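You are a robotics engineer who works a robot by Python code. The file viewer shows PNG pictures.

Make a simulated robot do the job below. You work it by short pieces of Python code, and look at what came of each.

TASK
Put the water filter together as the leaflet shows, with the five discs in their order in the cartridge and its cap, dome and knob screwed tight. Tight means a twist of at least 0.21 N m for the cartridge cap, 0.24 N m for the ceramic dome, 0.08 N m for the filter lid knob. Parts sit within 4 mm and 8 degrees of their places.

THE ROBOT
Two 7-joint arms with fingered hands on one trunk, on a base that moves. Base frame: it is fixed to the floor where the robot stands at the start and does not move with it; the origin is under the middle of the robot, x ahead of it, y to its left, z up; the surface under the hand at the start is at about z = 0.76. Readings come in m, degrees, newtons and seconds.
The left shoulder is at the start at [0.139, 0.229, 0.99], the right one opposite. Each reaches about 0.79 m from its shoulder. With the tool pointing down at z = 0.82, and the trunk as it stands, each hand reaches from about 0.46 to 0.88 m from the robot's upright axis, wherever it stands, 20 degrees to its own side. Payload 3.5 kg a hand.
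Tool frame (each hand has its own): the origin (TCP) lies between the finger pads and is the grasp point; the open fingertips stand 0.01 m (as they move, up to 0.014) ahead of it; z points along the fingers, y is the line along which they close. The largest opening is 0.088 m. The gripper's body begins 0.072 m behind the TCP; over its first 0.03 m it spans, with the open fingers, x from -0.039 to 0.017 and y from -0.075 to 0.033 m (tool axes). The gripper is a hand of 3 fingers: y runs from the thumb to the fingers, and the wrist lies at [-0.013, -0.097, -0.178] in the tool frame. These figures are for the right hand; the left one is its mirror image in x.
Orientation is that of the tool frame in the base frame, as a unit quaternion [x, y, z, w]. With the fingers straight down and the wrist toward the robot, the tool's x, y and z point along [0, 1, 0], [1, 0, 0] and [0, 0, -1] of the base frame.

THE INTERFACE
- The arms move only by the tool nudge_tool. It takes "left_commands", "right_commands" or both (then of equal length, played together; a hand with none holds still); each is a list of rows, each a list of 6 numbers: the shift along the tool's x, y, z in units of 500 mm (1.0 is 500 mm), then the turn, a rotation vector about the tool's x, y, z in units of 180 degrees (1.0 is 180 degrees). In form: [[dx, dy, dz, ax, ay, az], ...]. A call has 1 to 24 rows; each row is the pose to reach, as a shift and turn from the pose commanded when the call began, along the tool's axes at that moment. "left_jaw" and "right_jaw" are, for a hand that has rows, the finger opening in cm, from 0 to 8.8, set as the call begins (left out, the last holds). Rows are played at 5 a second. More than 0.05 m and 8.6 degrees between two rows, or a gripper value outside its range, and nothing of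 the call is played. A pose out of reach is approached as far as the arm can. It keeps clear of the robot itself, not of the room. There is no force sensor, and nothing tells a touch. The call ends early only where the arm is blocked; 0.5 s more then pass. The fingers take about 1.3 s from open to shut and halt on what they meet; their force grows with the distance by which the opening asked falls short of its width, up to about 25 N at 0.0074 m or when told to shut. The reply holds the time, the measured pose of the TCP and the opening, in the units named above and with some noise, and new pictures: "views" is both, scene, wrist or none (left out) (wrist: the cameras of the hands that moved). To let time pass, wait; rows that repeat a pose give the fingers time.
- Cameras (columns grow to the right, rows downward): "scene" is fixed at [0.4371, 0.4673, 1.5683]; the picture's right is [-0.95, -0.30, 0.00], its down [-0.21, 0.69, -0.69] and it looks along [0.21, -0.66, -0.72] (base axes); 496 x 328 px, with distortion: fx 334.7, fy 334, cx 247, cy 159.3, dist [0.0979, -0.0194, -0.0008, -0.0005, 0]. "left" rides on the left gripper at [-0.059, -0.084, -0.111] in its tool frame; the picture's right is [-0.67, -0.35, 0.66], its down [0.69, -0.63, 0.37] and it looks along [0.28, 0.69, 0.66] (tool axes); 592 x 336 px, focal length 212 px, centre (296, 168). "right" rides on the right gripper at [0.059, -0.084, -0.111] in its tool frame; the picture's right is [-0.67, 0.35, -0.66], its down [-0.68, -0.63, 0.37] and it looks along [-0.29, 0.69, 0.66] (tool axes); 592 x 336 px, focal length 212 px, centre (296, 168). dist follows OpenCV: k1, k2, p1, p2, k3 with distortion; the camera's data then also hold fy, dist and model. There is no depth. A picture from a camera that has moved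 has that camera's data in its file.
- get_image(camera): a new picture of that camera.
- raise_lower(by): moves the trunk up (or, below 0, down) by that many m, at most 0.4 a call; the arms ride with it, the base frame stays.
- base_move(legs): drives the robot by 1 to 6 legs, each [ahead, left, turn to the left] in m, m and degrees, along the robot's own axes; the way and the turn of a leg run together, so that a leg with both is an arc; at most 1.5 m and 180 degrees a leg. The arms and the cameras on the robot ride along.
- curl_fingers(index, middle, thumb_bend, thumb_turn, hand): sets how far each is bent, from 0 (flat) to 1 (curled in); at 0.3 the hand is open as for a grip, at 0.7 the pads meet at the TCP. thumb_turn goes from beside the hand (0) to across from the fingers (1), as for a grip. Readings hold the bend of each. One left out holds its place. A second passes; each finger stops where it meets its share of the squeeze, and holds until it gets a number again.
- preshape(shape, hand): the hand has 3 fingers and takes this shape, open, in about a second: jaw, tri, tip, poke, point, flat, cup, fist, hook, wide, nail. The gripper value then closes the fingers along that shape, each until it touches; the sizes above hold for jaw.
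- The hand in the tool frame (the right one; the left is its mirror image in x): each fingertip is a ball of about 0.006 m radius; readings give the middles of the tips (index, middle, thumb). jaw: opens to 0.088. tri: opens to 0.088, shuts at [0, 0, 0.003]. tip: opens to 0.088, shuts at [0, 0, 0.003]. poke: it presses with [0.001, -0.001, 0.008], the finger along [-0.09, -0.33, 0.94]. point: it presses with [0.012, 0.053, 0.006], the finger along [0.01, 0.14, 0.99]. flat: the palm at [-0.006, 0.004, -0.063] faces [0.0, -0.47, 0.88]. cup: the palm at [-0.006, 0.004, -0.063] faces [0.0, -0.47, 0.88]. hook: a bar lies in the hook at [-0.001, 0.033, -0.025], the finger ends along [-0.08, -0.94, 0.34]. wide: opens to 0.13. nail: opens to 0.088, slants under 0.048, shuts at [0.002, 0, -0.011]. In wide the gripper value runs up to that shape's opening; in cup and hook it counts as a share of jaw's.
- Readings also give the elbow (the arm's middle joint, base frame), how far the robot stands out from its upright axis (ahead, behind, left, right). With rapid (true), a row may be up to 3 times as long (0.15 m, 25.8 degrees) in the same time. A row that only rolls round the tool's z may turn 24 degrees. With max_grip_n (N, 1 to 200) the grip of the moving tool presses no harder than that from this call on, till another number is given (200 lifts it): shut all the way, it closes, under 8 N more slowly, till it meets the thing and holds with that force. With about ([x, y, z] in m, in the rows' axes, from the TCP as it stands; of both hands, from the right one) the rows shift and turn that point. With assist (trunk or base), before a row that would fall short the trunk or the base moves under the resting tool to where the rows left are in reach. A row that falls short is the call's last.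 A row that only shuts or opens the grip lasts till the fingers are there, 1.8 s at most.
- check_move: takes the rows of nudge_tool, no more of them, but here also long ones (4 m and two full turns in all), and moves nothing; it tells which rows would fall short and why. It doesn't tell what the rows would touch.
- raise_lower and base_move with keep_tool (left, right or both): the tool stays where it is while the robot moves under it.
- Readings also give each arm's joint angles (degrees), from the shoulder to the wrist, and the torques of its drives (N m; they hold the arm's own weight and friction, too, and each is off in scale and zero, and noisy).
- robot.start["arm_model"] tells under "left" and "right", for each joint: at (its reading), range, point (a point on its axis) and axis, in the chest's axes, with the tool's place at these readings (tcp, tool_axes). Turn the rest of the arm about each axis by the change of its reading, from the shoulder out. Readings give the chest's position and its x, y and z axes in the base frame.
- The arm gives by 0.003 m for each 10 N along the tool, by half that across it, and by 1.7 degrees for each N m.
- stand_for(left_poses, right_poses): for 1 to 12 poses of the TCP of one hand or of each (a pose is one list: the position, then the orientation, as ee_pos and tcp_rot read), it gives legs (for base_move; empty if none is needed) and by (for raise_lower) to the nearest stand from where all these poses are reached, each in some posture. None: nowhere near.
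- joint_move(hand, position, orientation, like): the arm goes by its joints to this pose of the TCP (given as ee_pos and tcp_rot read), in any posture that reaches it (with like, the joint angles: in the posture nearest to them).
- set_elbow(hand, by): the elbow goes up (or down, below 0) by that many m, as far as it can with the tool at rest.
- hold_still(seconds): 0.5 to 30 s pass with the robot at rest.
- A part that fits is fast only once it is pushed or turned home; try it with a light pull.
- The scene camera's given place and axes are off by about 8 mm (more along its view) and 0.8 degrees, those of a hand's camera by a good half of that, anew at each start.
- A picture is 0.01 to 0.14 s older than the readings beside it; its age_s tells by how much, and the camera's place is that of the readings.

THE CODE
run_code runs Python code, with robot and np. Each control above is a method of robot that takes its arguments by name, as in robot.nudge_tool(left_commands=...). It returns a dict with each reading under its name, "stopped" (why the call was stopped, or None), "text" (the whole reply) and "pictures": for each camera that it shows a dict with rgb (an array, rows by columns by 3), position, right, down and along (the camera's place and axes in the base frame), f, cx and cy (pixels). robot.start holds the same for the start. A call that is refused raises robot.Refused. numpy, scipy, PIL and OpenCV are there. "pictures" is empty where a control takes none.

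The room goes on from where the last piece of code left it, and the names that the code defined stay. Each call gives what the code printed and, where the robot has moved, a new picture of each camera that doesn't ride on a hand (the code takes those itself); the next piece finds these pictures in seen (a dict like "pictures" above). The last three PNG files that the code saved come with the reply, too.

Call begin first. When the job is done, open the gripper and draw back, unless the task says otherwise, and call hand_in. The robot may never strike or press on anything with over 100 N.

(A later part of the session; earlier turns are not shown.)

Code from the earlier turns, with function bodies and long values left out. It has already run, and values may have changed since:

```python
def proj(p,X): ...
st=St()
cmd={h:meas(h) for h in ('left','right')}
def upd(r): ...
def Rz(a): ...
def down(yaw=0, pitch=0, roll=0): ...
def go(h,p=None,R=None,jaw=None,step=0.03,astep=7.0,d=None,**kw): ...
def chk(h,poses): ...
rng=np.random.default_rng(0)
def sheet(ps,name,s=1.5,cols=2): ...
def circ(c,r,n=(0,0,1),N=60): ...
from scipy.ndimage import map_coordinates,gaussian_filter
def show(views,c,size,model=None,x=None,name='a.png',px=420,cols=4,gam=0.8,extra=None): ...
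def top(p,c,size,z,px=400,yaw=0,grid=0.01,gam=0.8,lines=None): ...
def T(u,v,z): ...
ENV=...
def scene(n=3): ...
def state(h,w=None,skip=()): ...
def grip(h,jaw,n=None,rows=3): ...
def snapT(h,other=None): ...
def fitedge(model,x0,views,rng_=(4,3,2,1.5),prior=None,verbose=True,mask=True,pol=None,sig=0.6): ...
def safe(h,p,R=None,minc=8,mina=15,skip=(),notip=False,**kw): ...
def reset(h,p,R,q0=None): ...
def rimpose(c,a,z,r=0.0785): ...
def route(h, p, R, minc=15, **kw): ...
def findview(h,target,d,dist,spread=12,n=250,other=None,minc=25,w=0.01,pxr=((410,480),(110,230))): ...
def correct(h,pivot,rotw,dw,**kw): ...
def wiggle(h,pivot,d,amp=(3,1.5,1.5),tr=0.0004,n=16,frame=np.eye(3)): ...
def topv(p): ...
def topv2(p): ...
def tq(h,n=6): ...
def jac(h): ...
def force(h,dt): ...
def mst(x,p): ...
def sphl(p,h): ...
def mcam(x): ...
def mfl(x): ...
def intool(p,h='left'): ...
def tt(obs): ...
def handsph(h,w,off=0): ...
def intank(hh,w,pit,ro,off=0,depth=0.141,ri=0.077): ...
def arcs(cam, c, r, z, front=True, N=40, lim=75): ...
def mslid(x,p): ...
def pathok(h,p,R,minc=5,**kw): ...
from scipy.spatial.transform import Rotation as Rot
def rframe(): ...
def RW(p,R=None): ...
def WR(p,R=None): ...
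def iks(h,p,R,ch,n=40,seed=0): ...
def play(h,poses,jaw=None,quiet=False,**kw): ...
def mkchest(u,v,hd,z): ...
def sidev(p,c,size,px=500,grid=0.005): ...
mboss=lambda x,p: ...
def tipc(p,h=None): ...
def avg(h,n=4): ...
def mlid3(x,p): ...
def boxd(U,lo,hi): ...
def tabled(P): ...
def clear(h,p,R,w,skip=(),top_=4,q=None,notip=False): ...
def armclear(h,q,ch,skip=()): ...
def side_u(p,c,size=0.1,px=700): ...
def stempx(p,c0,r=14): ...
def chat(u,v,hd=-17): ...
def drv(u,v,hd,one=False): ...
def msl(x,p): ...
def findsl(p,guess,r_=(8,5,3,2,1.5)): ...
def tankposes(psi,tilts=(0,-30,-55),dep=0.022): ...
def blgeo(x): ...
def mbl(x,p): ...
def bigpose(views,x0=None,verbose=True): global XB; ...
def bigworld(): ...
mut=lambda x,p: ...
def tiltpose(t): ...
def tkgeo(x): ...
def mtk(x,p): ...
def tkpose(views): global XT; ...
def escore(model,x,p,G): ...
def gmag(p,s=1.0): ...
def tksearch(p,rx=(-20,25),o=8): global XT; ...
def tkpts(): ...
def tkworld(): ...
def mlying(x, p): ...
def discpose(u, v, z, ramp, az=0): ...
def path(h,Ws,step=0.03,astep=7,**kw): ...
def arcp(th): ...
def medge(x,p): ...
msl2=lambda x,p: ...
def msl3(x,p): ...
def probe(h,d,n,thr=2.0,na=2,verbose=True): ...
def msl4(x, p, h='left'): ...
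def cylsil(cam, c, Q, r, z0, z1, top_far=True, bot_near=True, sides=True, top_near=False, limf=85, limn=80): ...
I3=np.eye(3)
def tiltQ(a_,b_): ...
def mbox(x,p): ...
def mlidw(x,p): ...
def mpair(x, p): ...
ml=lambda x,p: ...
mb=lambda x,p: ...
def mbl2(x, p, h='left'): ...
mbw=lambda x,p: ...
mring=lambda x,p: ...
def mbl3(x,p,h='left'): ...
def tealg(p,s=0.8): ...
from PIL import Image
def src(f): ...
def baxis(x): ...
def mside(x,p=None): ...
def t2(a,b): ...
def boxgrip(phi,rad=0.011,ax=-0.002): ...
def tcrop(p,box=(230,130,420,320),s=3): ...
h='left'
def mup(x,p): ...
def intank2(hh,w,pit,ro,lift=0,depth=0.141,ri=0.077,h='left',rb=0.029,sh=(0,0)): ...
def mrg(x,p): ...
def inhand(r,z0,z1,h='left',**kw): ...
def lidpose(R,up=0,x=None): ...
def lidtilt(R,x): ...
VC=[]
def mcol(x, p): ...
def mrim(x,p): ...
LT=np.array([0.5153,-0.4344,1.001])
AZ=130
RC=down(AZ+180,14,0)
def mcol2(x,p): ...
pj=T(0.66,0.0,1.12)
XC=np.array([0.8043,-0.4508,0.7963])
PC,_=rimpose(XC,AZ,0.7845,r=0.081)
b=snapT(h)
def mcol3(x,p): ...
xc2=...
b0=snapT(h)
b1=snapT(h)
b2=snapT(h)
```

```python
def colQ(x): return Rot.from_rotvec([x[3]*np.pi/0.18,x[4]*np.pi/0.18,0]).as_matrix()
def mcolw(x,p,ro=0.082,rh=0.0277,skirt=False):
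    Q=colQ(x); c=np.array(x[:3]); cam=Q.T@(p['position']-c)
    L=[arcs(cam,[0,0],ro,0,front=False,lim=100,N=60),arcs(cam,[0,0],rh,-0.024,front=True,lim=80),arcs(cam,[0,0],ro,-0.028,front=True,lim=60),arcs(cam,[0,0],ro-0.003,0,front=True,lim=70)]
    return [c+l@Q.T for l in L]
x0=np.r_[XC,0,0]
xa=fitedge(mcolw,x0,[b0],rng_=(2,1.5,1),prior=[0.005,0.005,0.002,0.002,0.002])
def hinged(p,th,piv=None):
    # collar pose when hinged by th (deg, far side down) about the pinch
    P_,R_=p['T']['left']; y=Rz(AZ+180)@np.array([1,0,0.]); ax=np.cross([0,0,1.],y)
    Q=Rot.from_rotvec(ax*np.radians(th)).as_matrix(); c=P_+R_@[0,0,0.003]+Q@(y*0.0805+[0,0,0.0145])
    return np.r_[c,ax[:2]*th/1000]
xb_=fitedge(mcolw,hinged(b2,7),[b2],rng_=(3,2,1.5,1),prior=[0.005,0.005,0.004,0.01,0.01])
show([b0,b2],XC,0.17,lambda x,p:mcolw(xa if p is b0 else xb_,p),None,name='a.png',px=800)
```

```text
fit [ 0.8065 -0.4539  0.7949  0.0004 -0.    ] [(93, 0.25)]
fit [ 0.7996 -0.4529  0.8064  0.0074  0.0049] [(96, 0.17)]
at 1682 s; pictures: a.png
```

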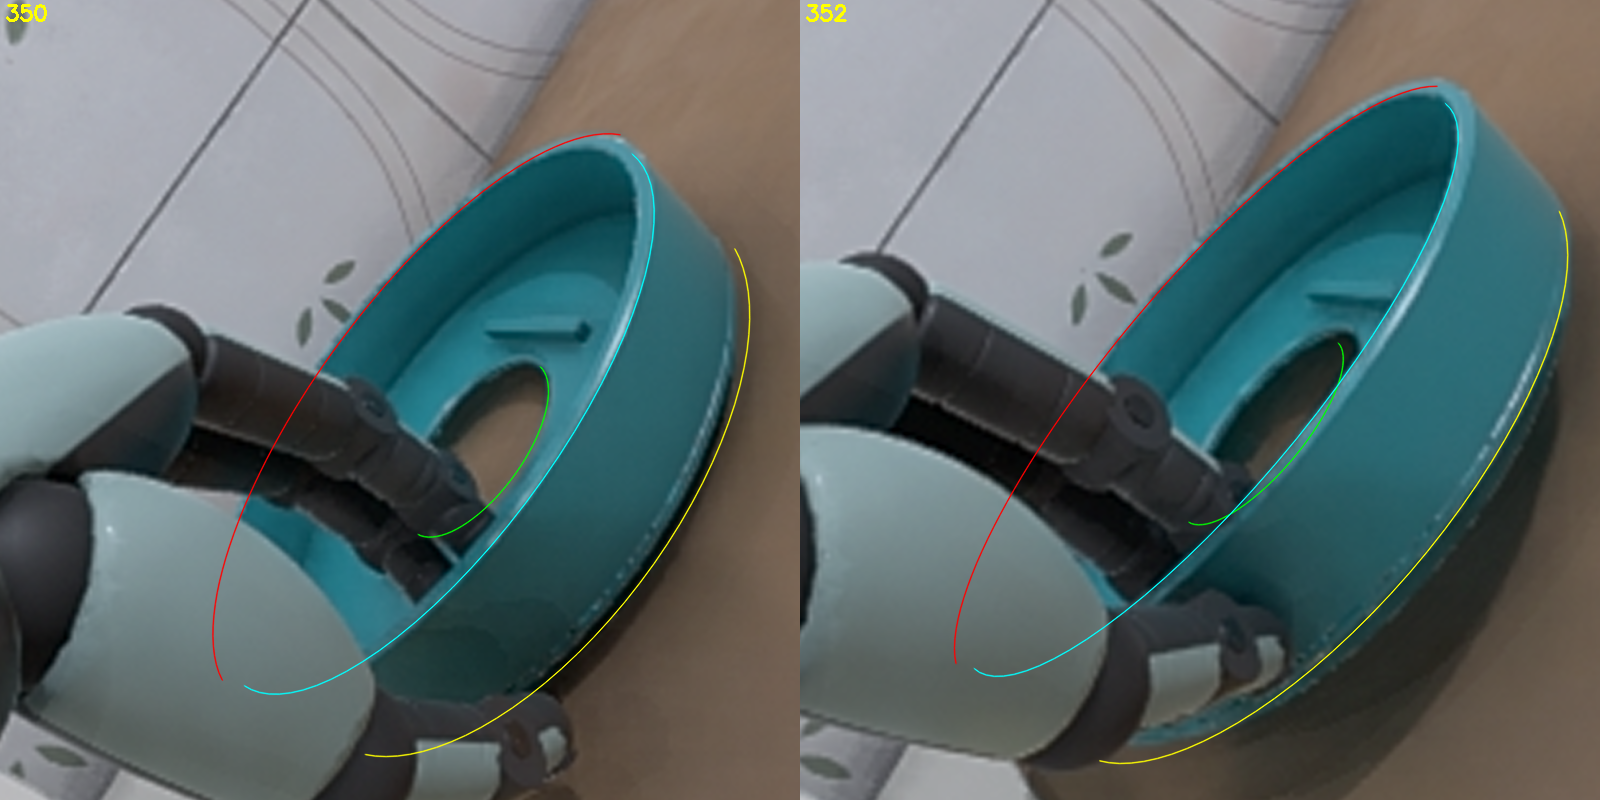

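```python
bs=[]
for i in range(3):
    go(h,d=[0,0,0.015],step=0.005,quiet=True); bs.append(snapT(h)); print(st.r['left_fingertips'])
Image.fromarray(np.hstack([tcrop(x,(220,50,420,300),3) for x in bs])).save('a.png')
```

```text
[[-0.0085, 0.0045, 0.003], [0.0056, 0.0062, 0.0038], [-0.0004, -0.0046, 0.0018]]
[[-0.0056, 0.0062, 0.0044], [0.0076, 0.0052, 0.0032], [-0.0016, -0.0052, 0.0016]]
[[-0.0056, 0.0062, 0.0044], [0.0076, 0.0052, 0.0032], [0.0002, -0.0053, 0.0021]]
at 1687 s; pictures: scene, a.png
```

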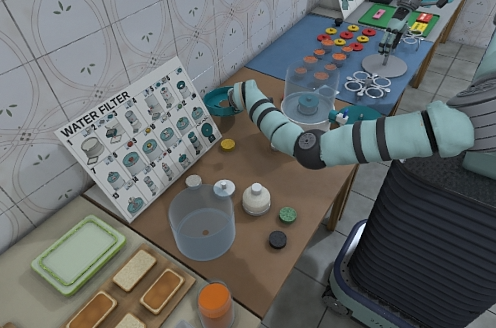

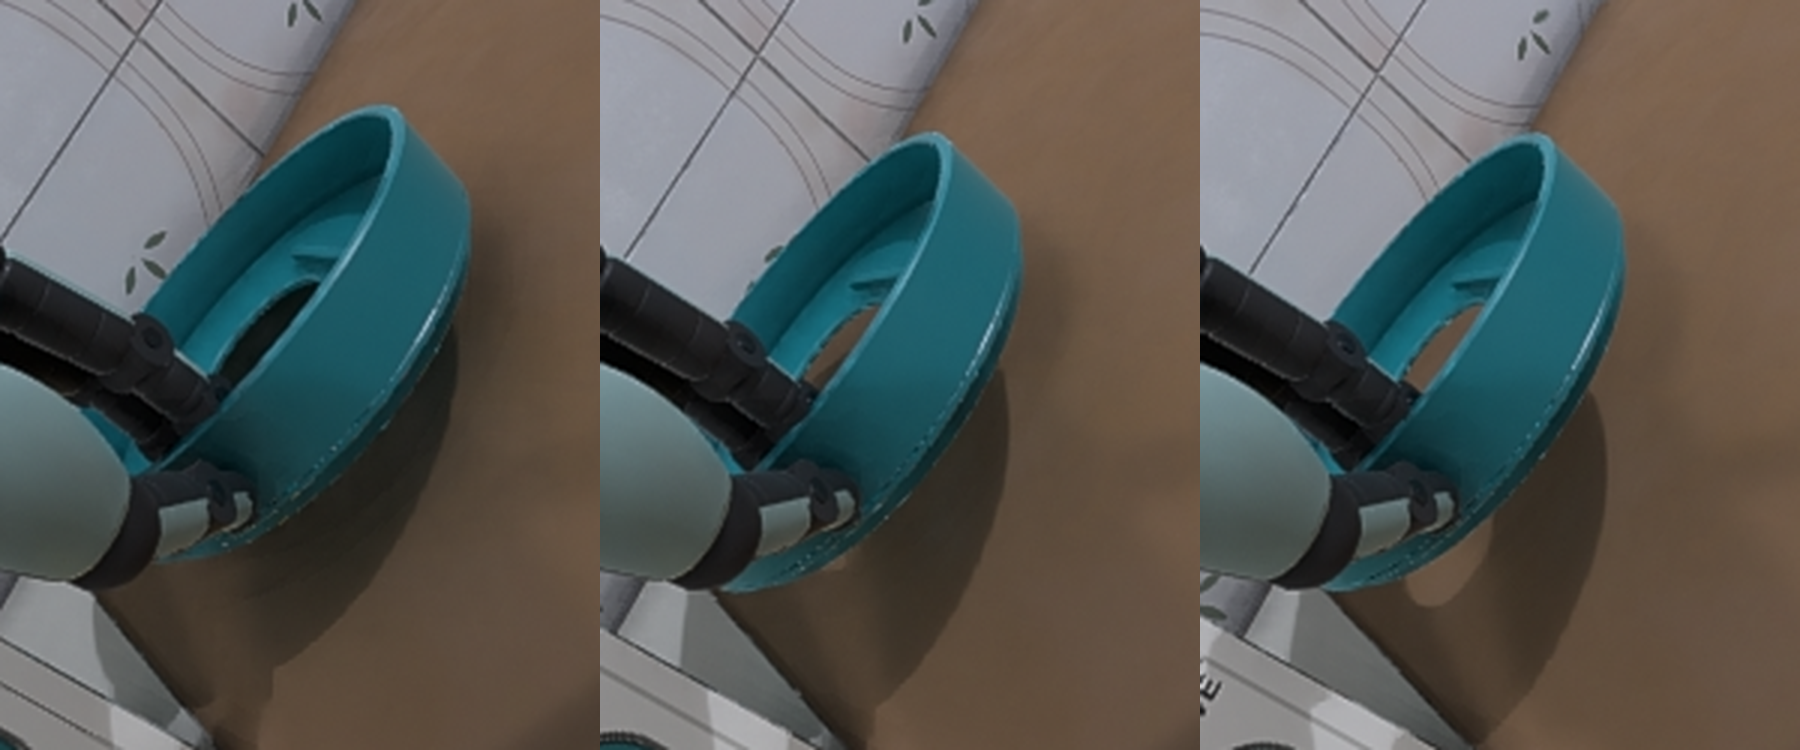

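```python
upd(robot.hold_still(seconds=5)); b3=snapT(h)
Image.fromarray(np.hstack([tcrop(x,(220,50,420,300),3) for x in (bs[-1],b3)])).save('a.png')
Image.fromarray(np.hstack([top(VC[0],np.r_[XC[:2],0],0.19,0.7963,px=950,yaw=-17,grid=0.01,lines=[circ(XC,0.08,N=100)]),top(VC[1],np.r_[XC[:2],0],0.19,0.7963,px=950,yaw=-17,grid=0.01,lines=[circ(XC,0.08,N=100)])])).save('b.png')
```

```text
at 1692 s; pictures: scene, a.png, b.png
```

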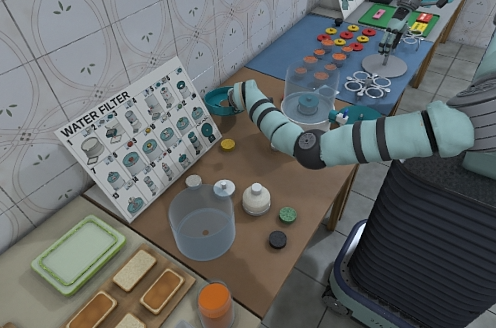

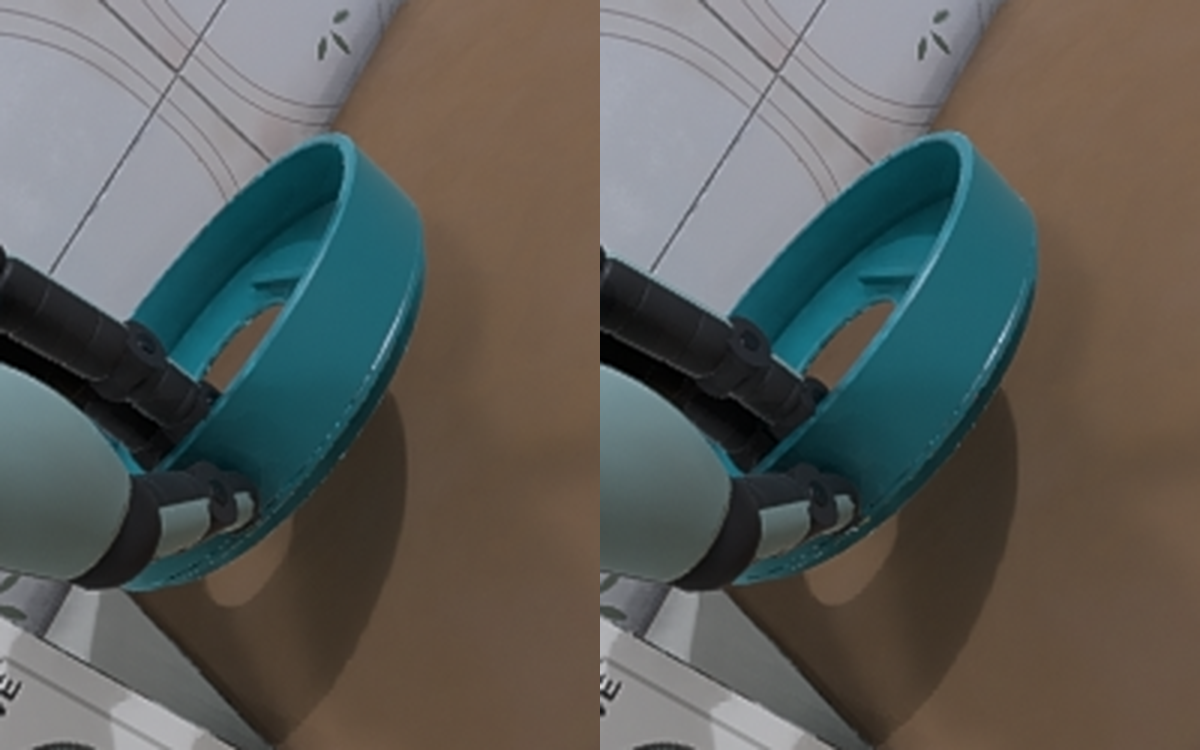

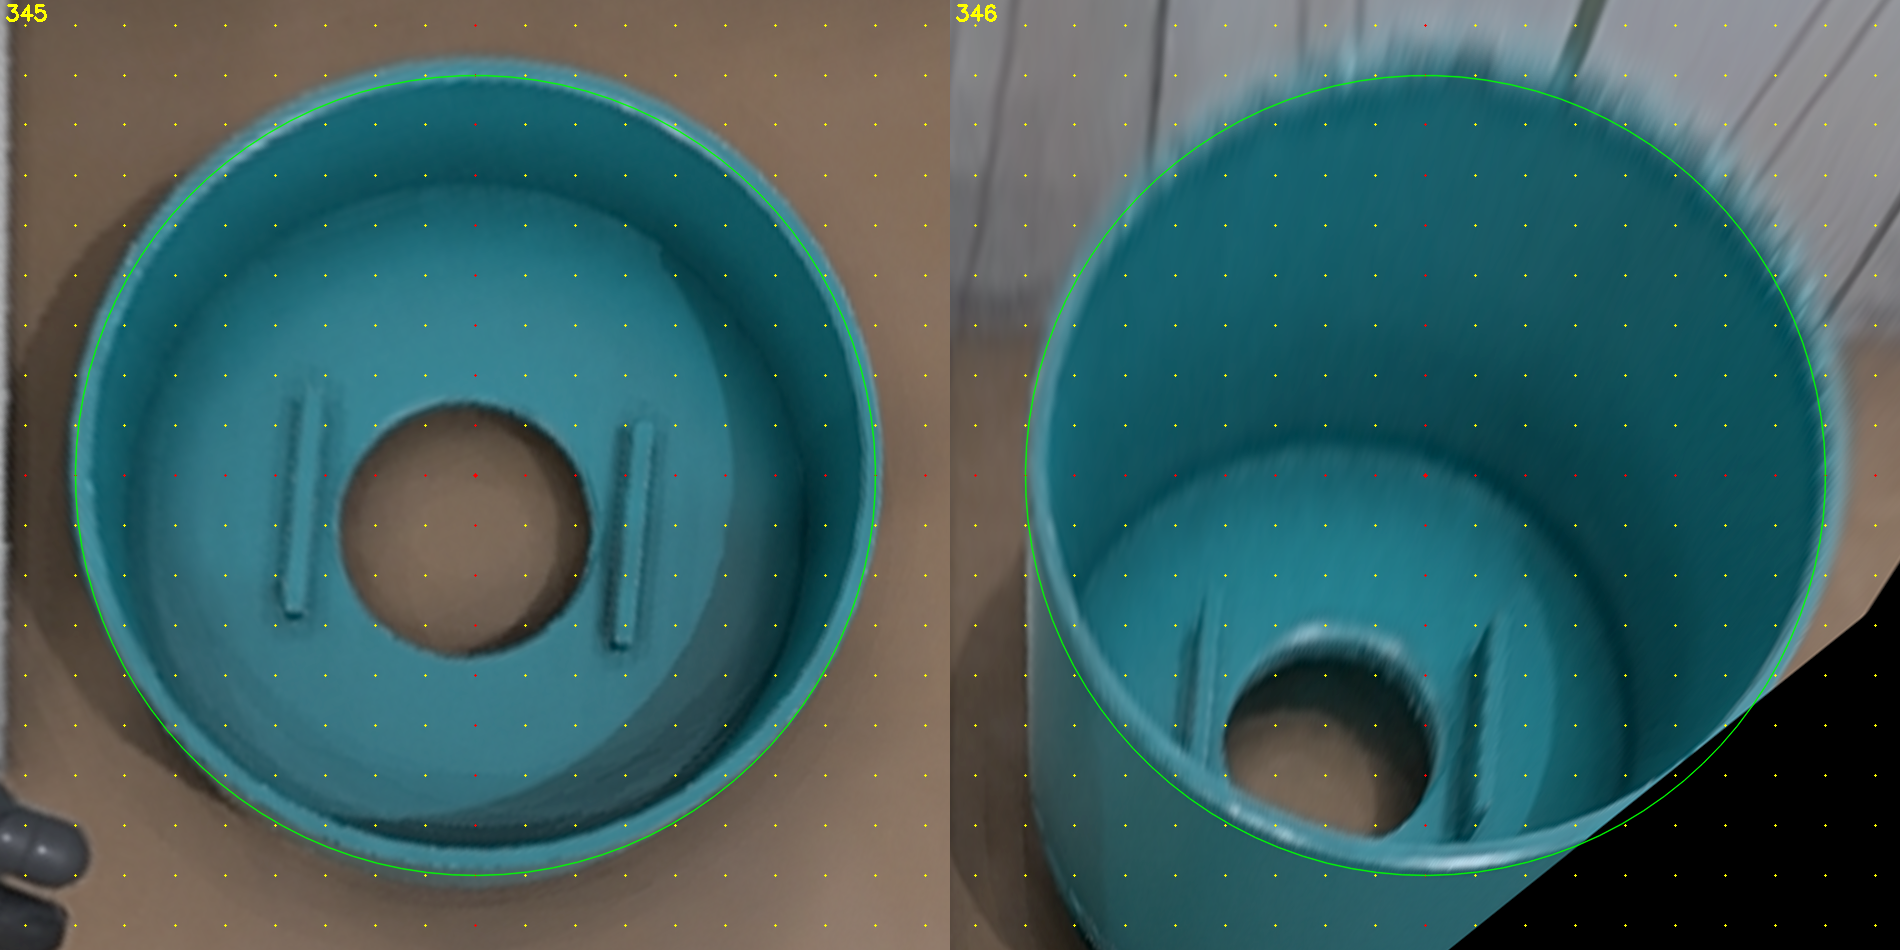

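```python
ENV.pop('collar',None)
def mcolw(x,p,ro=0.0802,ri=0.0762,rh=0.0277):
    Q=colQ(x); c=np.array(x[:3]); cam=Q.T@(p['position']-c)
    L=[arcs(cam,[0,0],ro,0,front=cam[2]<0,lim=95,N=60),arcs(cam,[0,0],ri,0,front=cam[2]>0,lim=70),arcs(cam,[0,0],ri,0,front=cam[2]<0,lim=70),arcs(cam,[0,0],0.076,-0.0355,front=cam[2]>-0.035,lim=55)]
    if cam[2]<0.01: L=[L[0],L[3]]
    a0=np.arctan2(cam[1],cam[0]); da=np.arccos(min(1,ro/np.hypot(cam[0],cam[1])))
    for s_ in (-1,1): L.append(np.array([[ro*np.cos(a0+s_*da),ro*np.sin(a0+s_*da),z] for z in np.linspace(-0.024,-0.003,12)]))
    return [c+l@Q.T for l in L]
def hinged(p,th):
    P_,R_=p['T']['left']; y=R_[:,1].copy(); y[2]=0; y/=np.linalg.norm(y); ax=np.cross([0,0,1.],y)
    Q=Rot.from_rotvec(ax*np.radians(th)).as_matrix(); c=P_+R_@[0,0,0.003]+Q@(y*0.078+[0,0,0.0155])
    return np.r_[c,ax[:2]*th/1000]
xb_=fitedge(mcolw,hinged(b3,20),[b3],rng_=(4,3,2,1.5,1),prior=[0.003,0.003,0.003,0.01,0.01])
show([b3],xb_[:3],0.17,mcolw,xb_,name='a.png',px=800)
v=findview('right',LT+[0,0,0.01],T(0.55,0.84,-0.06),0.30,minc=60); print(v)
```

```text
fit [ 0.8068 -0.4542  0.8331  0.0164  0.0105] [(95, 0.23)]
view [ 0.6042 -0.4603  1.0338] [  9.  54.  -9. 121. 138. -15. -51.] clear 80 gap 320
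(array([ 0.4432, -0.6168,  1.0338]), array([[-0.4897,  0.552 ,  0.6749],
       [ 0.7968, -0.0309,  0.6034],
       [ 0.354 ,  0.8332, -0.4247]]))
at 1692 s; pictures: a.png
```

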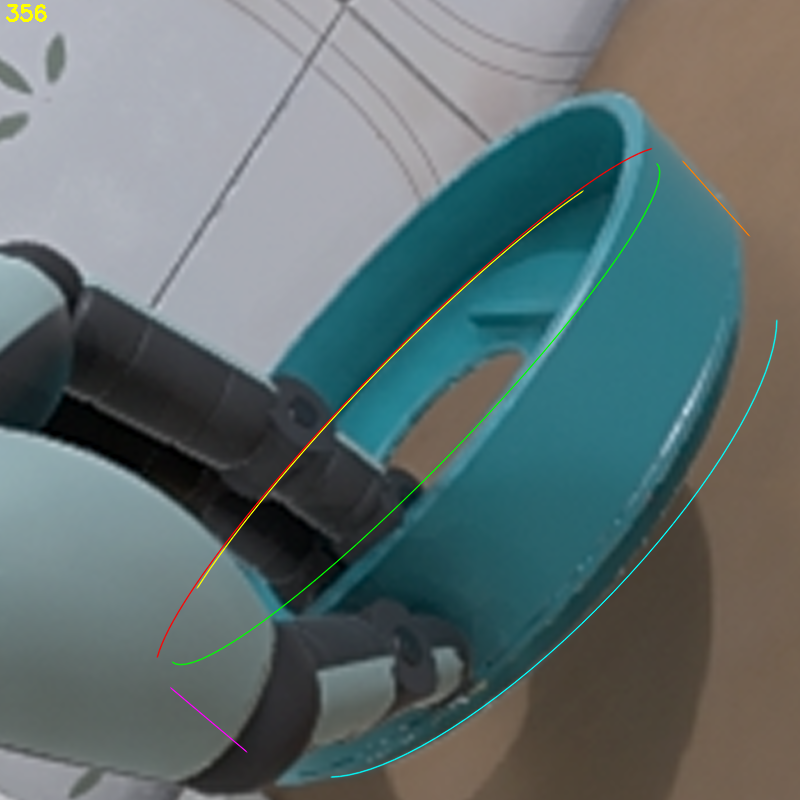

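```python
def score(model,x,views,pol=None,sig=0.6):
    tot=0;n=0
    for p in views:
        g=p.get('_g'); 
        if g is None: g=p['_g']=gaussian_filter(np.sqrt(p['rgb'].astype(float)/255),(sig,sig,0))
        U=[proj(p,L) for L in model(x,p)]; tn=np.vstack([np.gradient(u,axis=0) for u in U]); u=np.vstack(U); nn=np.c_[-tn[:,1],tn[:,0]]; nn/=np.linalg.norm(nn,axis=1)[:,None]+1e-12
        H,W=g.shape[:2]; ok=(u[:,0]>3)&(u[:,0]<W-4)&(u[:,1]>3)&(u[:,1]<H-4)
        if 'mask' in p: ok&=p['mask'][np.clip(u[:,1].astype(int),0,H-1),np.clip(u[:,0].astype(int),0,W-1)]>0
        f=lambda s:np.stack([map_coordinates(g[...,c_],[u[:,1]+s*nn[:,1],u[:,0]+s*nn[:,0]],order=1,mode='nearest') for c_ in range(3)],-1)
        d=f(0.7)-f(-0.7); m=np.linalg.norm(d,axis=1) if pol is None else np.abs(d@np.array(pol))
        tot+=np.minimum(m,0.08)[ok].sum(); n+=ok.sum()
    return tot/max(n,1)
def multifit(model,inits,views,prior,rng_=(3,2,1.2),pol=None,k=4):
    inits=sorted(inits,key=lambda x:-score(model,x,views,pol))[:k]
    out=[fitedge(model,x,views,rng_=rng_,prior=prior,verbose=False,pol=pol) for x in inits]
    sc=[score(model,x,views,pol) for x in out]; i=int(np.argmax(sc)); print('best',out[i].round(4),np.round(sc,4)); return out[i]
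def colinits(p,ths,n=400,s=(0.003,0.003,0.003,0.003,0.003)):
    return [hinged(p,rng.uniform(*ths))+rng.normal(size=5)*s for i in range(n)]
xb_=multifit(mcolw,colinits(b3,(8,18)),[b3],[0.004,0.004,0.004,0.01,0.01],k=8)
print(np.hypot(*xb_[3:])*1000, xb_-hinged(b3,np.hypot(*xb_[3:])*1000))
show([b3],xb_[:3],0.17,mcolw,xb_,name='a.png',px=800)
```

```text
best [ 0.8049 -0.4515  0.8479  0.0085  0.0051] [0.0762 0.0726 0.0793 0.0795 0.0791 0.0757 0.0781 0.0714]
9.91174460362622 [ 0.0017 -0.0005 -0.0011  0.0009 -0.0012]
at 1692 s; pictures: a.png
```

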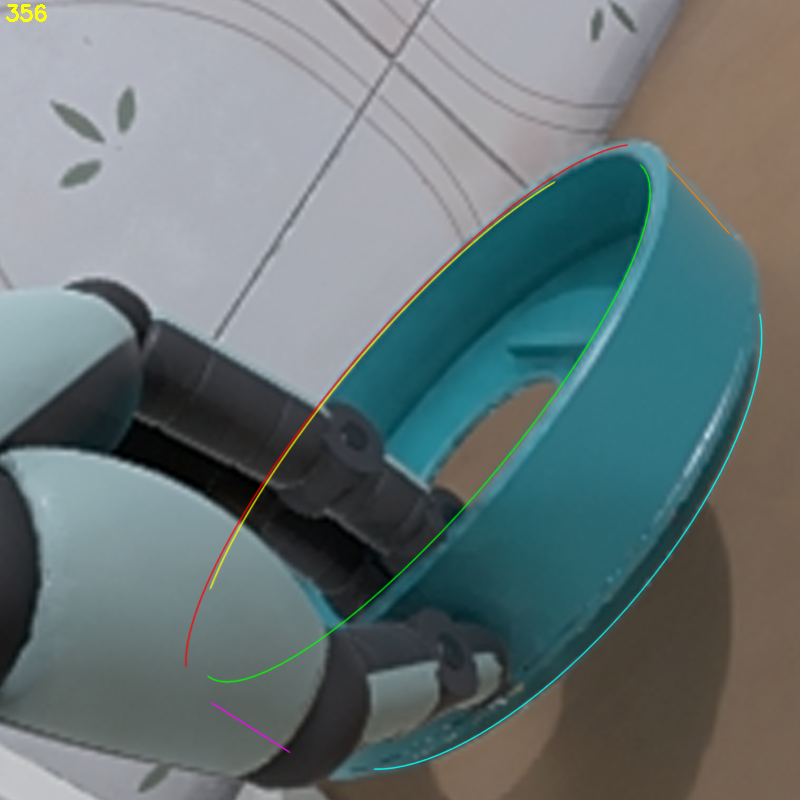

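```python
print(route('right',*v))
RC2=down(AZ+182.7,25,0); PF,_=rimpose(LT,AZ+2.7,1.0165,r=0.079)
W=[(cmd[h][0]+[-0.005,0.005,0.08],down(AZ+180,22,0)),(np.r_[cmd[h][0][:2]+[-0.05,0.02],1.06],RC2),(np.r_[PF[:2]+[0.06,0.02],1.065],RC2),(PF+[0,0,0.03],RC2)]
print([clear(h,*w_,0.003,top_=1) for w_ in W], chk(h,W).split('\n')[0])
path(h,W[:2],step=0.02,astep=3)
b=snapT(h)
xb_=multifit(mcolw,colinits(b,(-4,5)),[b],[0.004,0.004,0.004,0.01,0.01],k=8)
show([b],xb_[:3],0.17,mcolw,xb_,name='a.png',px=800)
```

```text
right p [ 0.4422 -0.6155  1.0323] err mm [-1.   1.3 -1.5] deg 0.4 w 0.0399 q [7.9, 51.9, -7.4, 122.0, 129.4, -16.3, -44.2] t 1694.6
True
[[(56, 'lower', 'cam')], [(121, 'lower', 'tip')], [(52, 'lower', 'tip')], [(34, 'lower', 'tip')]] every row is in reach
left p [ 0.7018 -0.3686  1.0598] err mm [-0.4  0.2 -0.2] deg 0.1 w 0.0001 q [61.9, 48.5, -33.3, 96.1, 68.5, -63.0, 38.6] t 1697.6
best [ 0.7579 -0.432   1.0724 -0.0008 -0.0016] [0.08   0.08   0.08   0.0704 0.0734 0.08   0.08   0.08  ]
at 1698 s; pictures: scene, a.png
```

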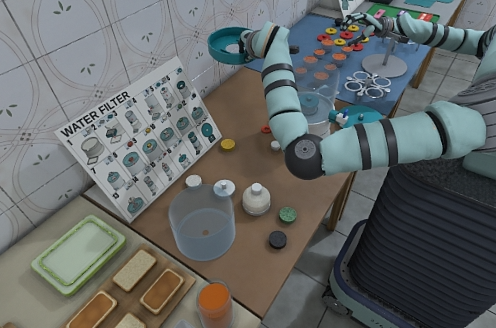

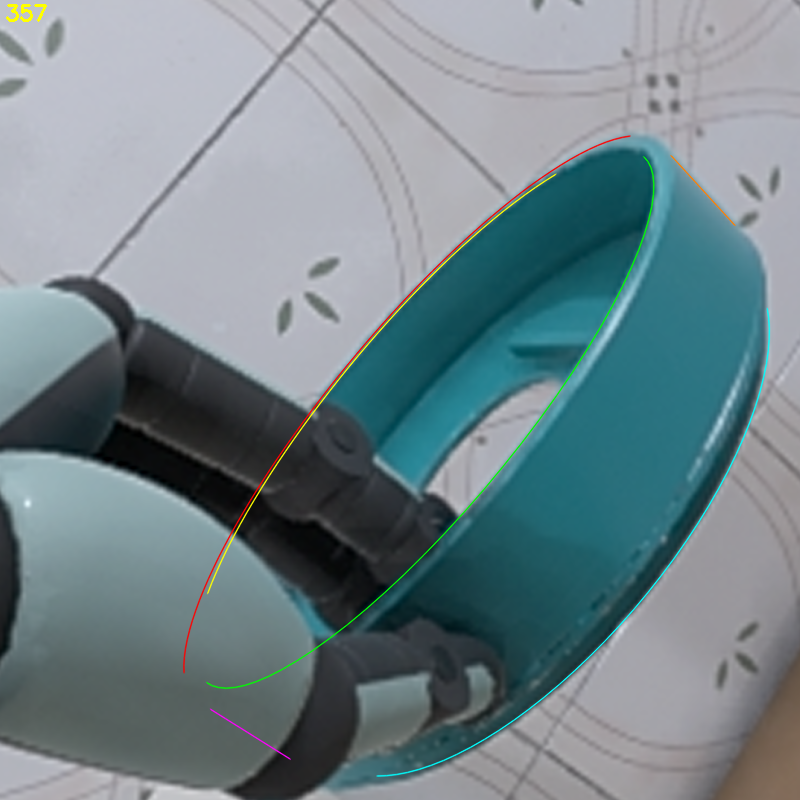

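```python
W[3]=(PF+[0,0,0.022],RC2)
path(h,W[2:],step=0.02)
b=snapT(h); a=snapT('right')
xb_=multifit(mcolw,colinits(b,(-4,3)),[b,a],[0.004,0.004,0.004,0.01,0.01],k=8)
print((xb_[:3]-LT)*1000)
show([b,a],LT+[0,0,0.02],0.19,mcolw,xb_,name='a.png',px=900,extra=[circ(LT,0.080,N=100)])
show([b,a],LT+[0,0,0.02],0.19,name='b.png',px=900)
```

```text
left p [ 0.4602 -0.3768  1.0381] err mm [-1.5 -0.5 -0.4] deg 0.2 w 0.0001 q [33.9, 9.0, -19.3, 144.1, 57.2, -125.5, 59.9] t 1702.4
best [ 0.5129 -0.4377  1.053   0.0006 -0.0017] [0.0784 0.0783 0.0781 0.0761 0.0657 0.0761 0.0716 0.0784]
[-2.4265 -3.269  51.9543]
at 1703 s; pictures: scene, a.png, b.png
```

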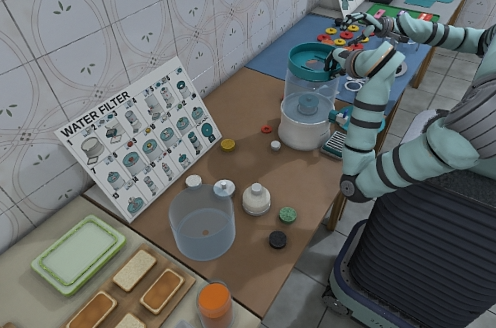

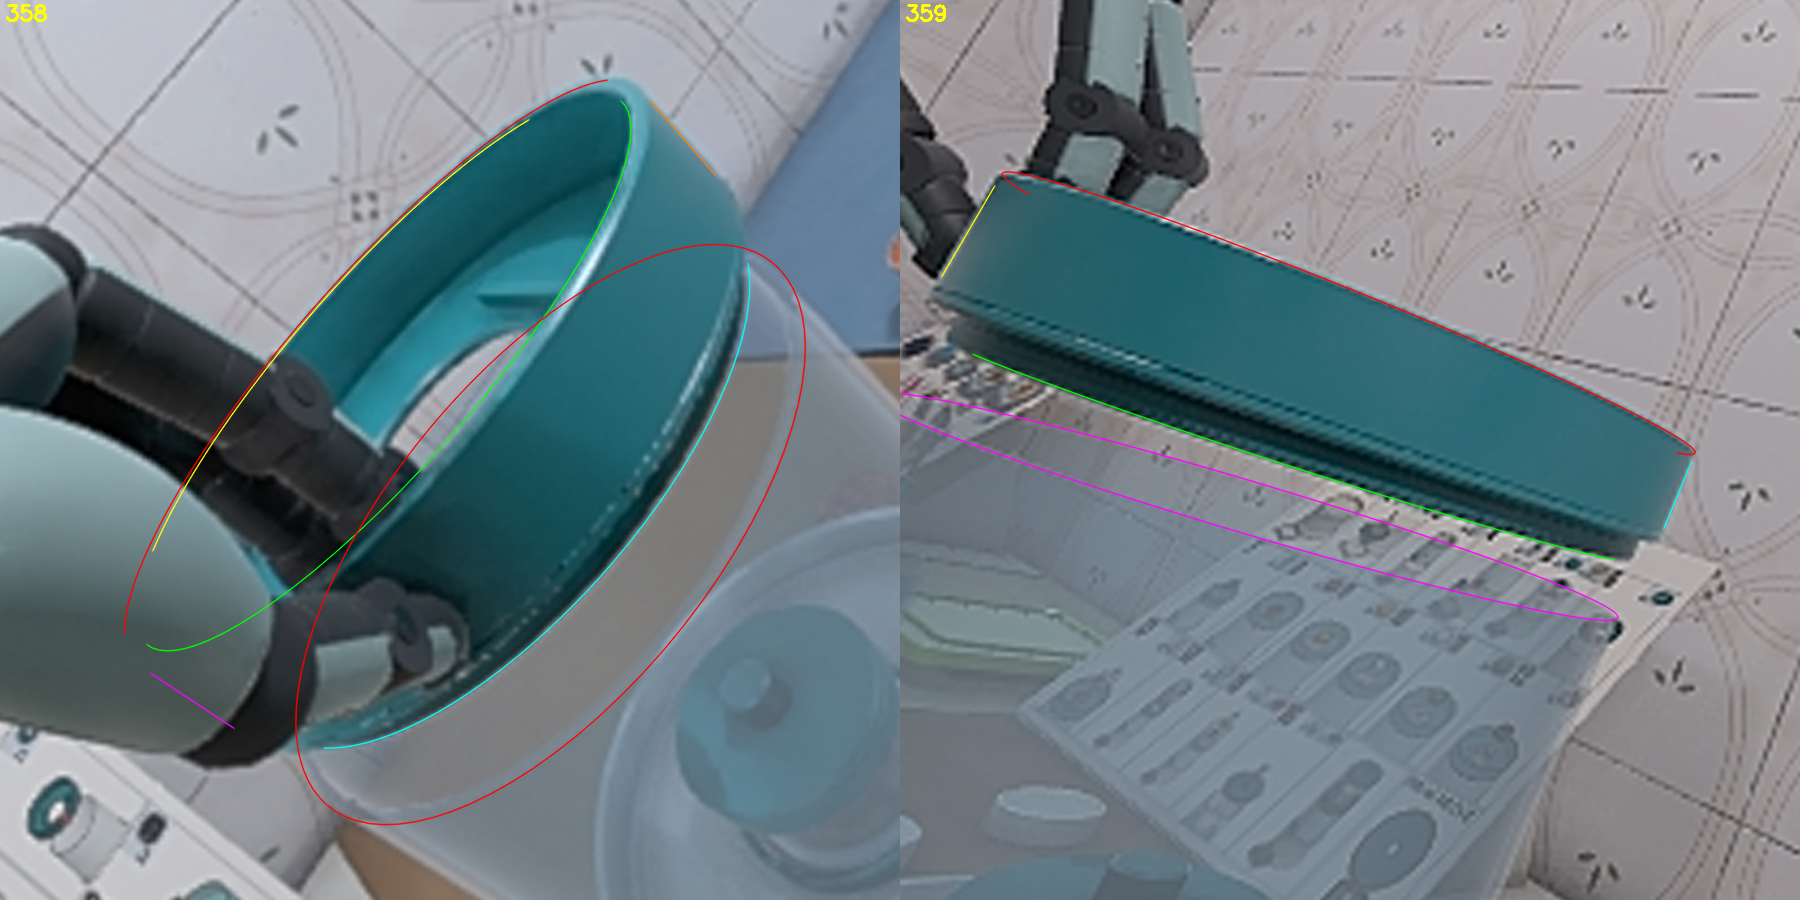

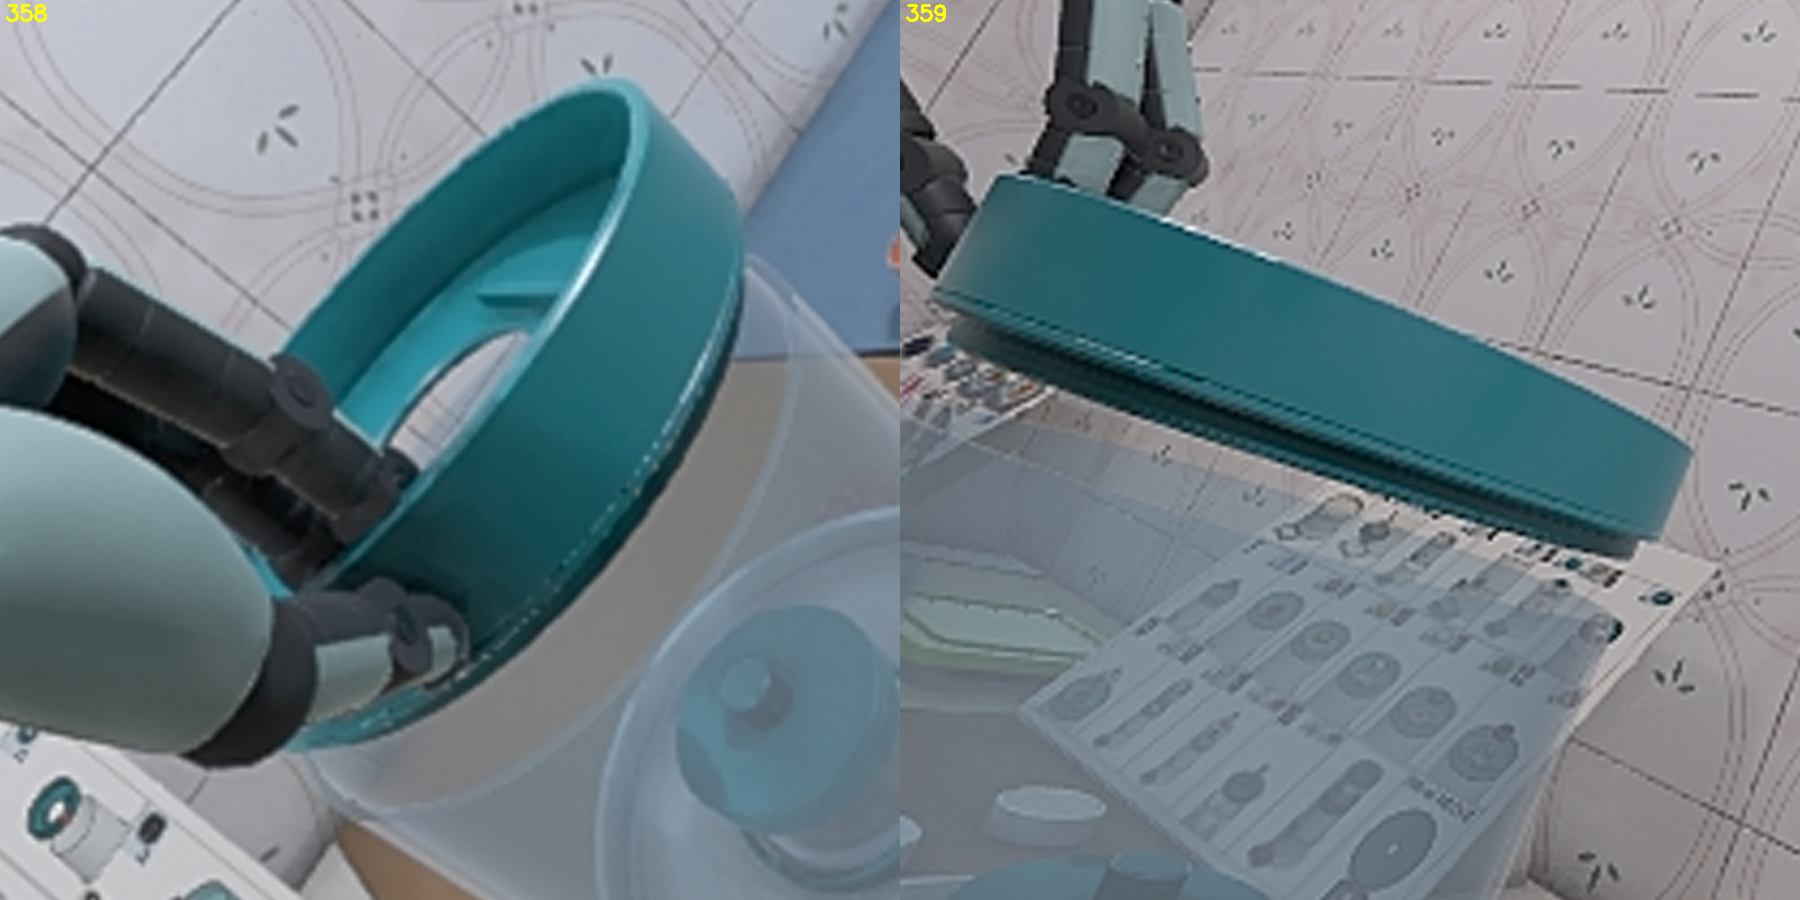

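```python
state(h)
def mtank(x,p):
    cam=p['position']; c=np.r_[x[:2],0]
    if p['h']=='left': return [arcs(cam,x[:2],0.0768,x[2],front=True,lim=72)]+cylsil(cam,c,I3,0.0798,x[2]-0.05,x[2],top_far=False,bot_near=False)
    return [arcs(cam,x[:2],0.0798,x[2],front=False,lim=85)]+cylsil(cam,c,I3,0.0798,x[2]-0.05,x[2],top_far=False,bot_near=False)
xt=fitedge(mtank,LT,[b,a],rng_=(3,2,1.2),prior=[0.005,0.005,0.003])
print((xb_[:3]-xt)*1000)
show([b,a],LT+[0,0,0.0],0.2,mtank,xt,name='a.png',px=900)
```

```text
clear [(26, 'lower', 'tip'), (110, 'tap', 'tip'), (155, 'stand', 'tip'), (235, 'cart', 'tip')] arm (91, 'table') elbow [ 0.3568 -0.0159  0.9005] chest z 1.1635
fit [ 0.5164 -0.4347  1.0005] [(61, 0.18), (59, 0.34)]
[-3.4783 -2.9316 52.4285]
at 1703 s; pictures: a.png
```

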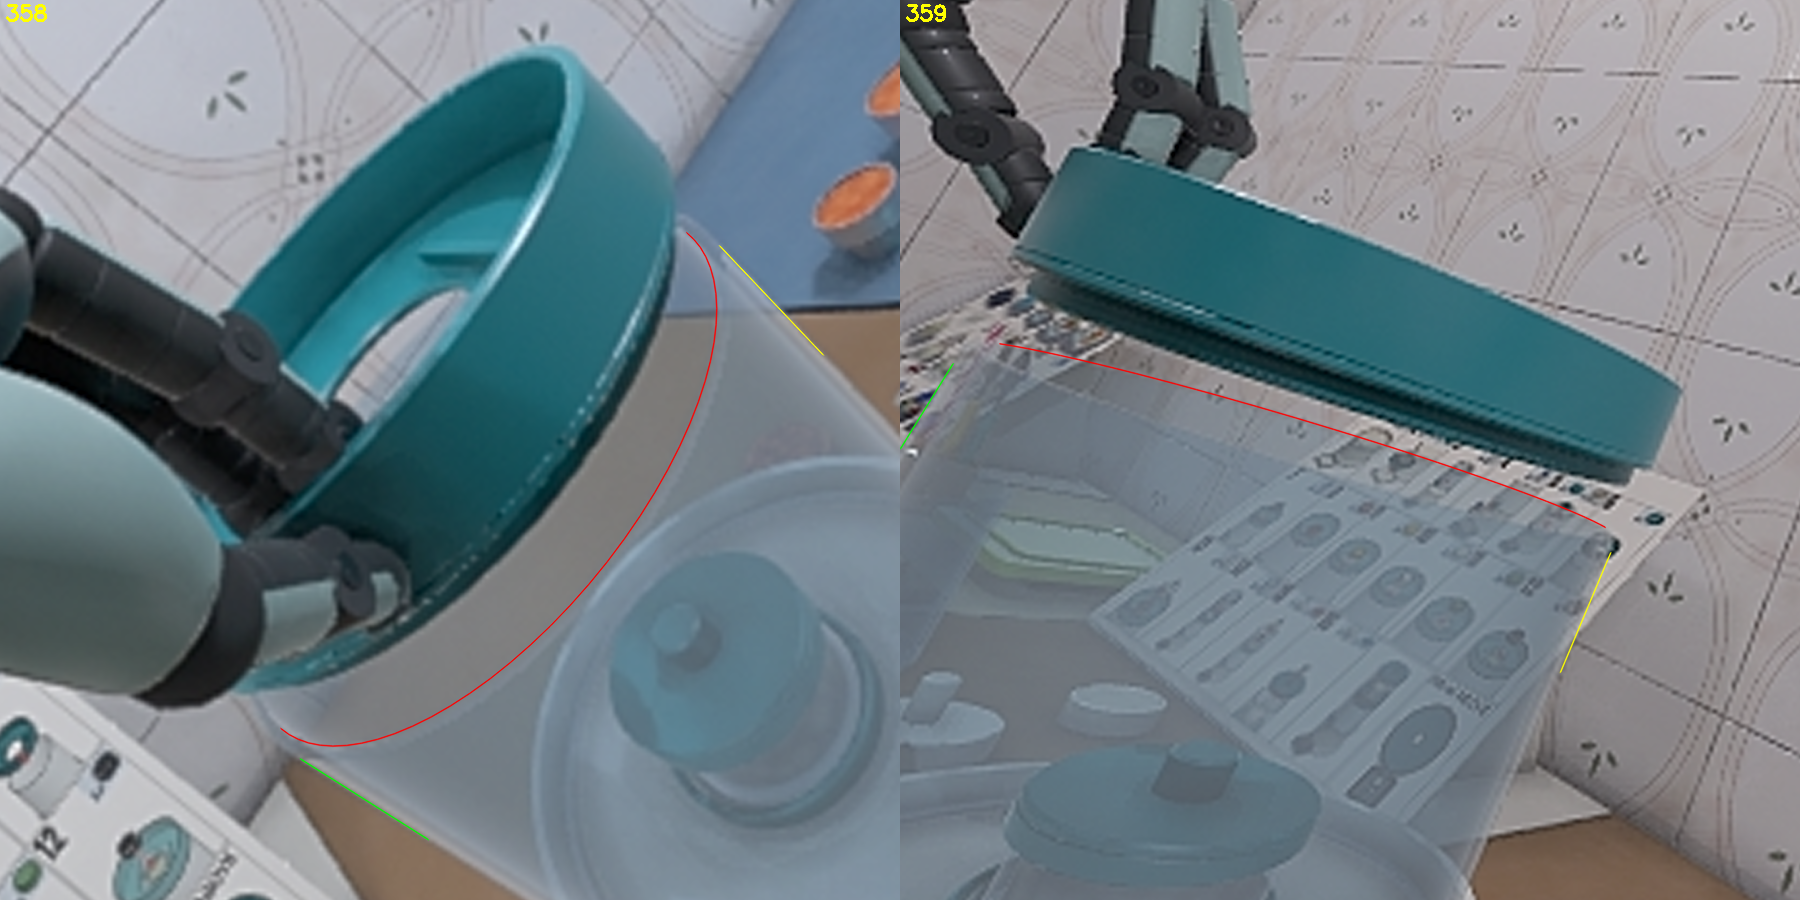

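```python
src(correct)
correct(h,xb_[:3]-[0,0,0.03],[-0.5,1.4,0],np.array([0.0035,0.0029,-0.009]))
b=snapT(h); a=snapT('right'); s=scene()
xb_=multifit(mcolw,[np.r_[xt+[0,0,0.0434],0,0]+rng.normal(size=5)*0.0015 for i in range(300)],[b,a],[0.004,0.004,0.004,0.01,0.01],k=6)
xt=fitedge(mtank,xt,[b,a],rng_=(2,1.2),prior=[0.005,0.005,0.003])
print((xb_[:3]-xt)*1000)
show([b,a],LT+[0,0,0.02],0.19,lambda x,p:mcolw(x,p)+mtank(xt,p),xb_,name='a.png',px=800)
Image.fromarray(np.hstack([top(p_,np.r_[xb_[:2],0],0.12,xb_[2]-0.020,px=720,yaw=-20) for p_ in (b,s)])).save('b.png')
```

```text
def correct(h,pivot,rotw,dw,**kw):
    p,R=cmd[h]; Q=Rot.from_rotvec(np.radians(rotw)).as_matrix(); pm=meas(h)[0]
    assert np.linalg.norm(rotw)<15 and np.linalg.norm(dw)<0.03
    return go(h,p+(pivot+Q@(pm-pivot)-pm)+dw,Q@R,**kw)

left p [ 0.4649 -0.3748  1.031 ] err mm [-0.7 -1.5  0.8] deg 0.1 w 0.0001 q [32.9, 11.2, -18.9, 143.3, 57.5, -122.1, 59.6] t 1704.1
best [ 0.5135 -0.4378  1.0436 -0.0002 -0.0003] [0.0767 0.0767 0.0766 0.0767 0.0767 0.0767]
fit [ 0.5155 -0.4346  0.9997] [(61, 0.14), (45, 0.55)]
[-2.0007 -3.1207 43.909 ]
at 1705 s; pictures: scene, a.png, b.png
```

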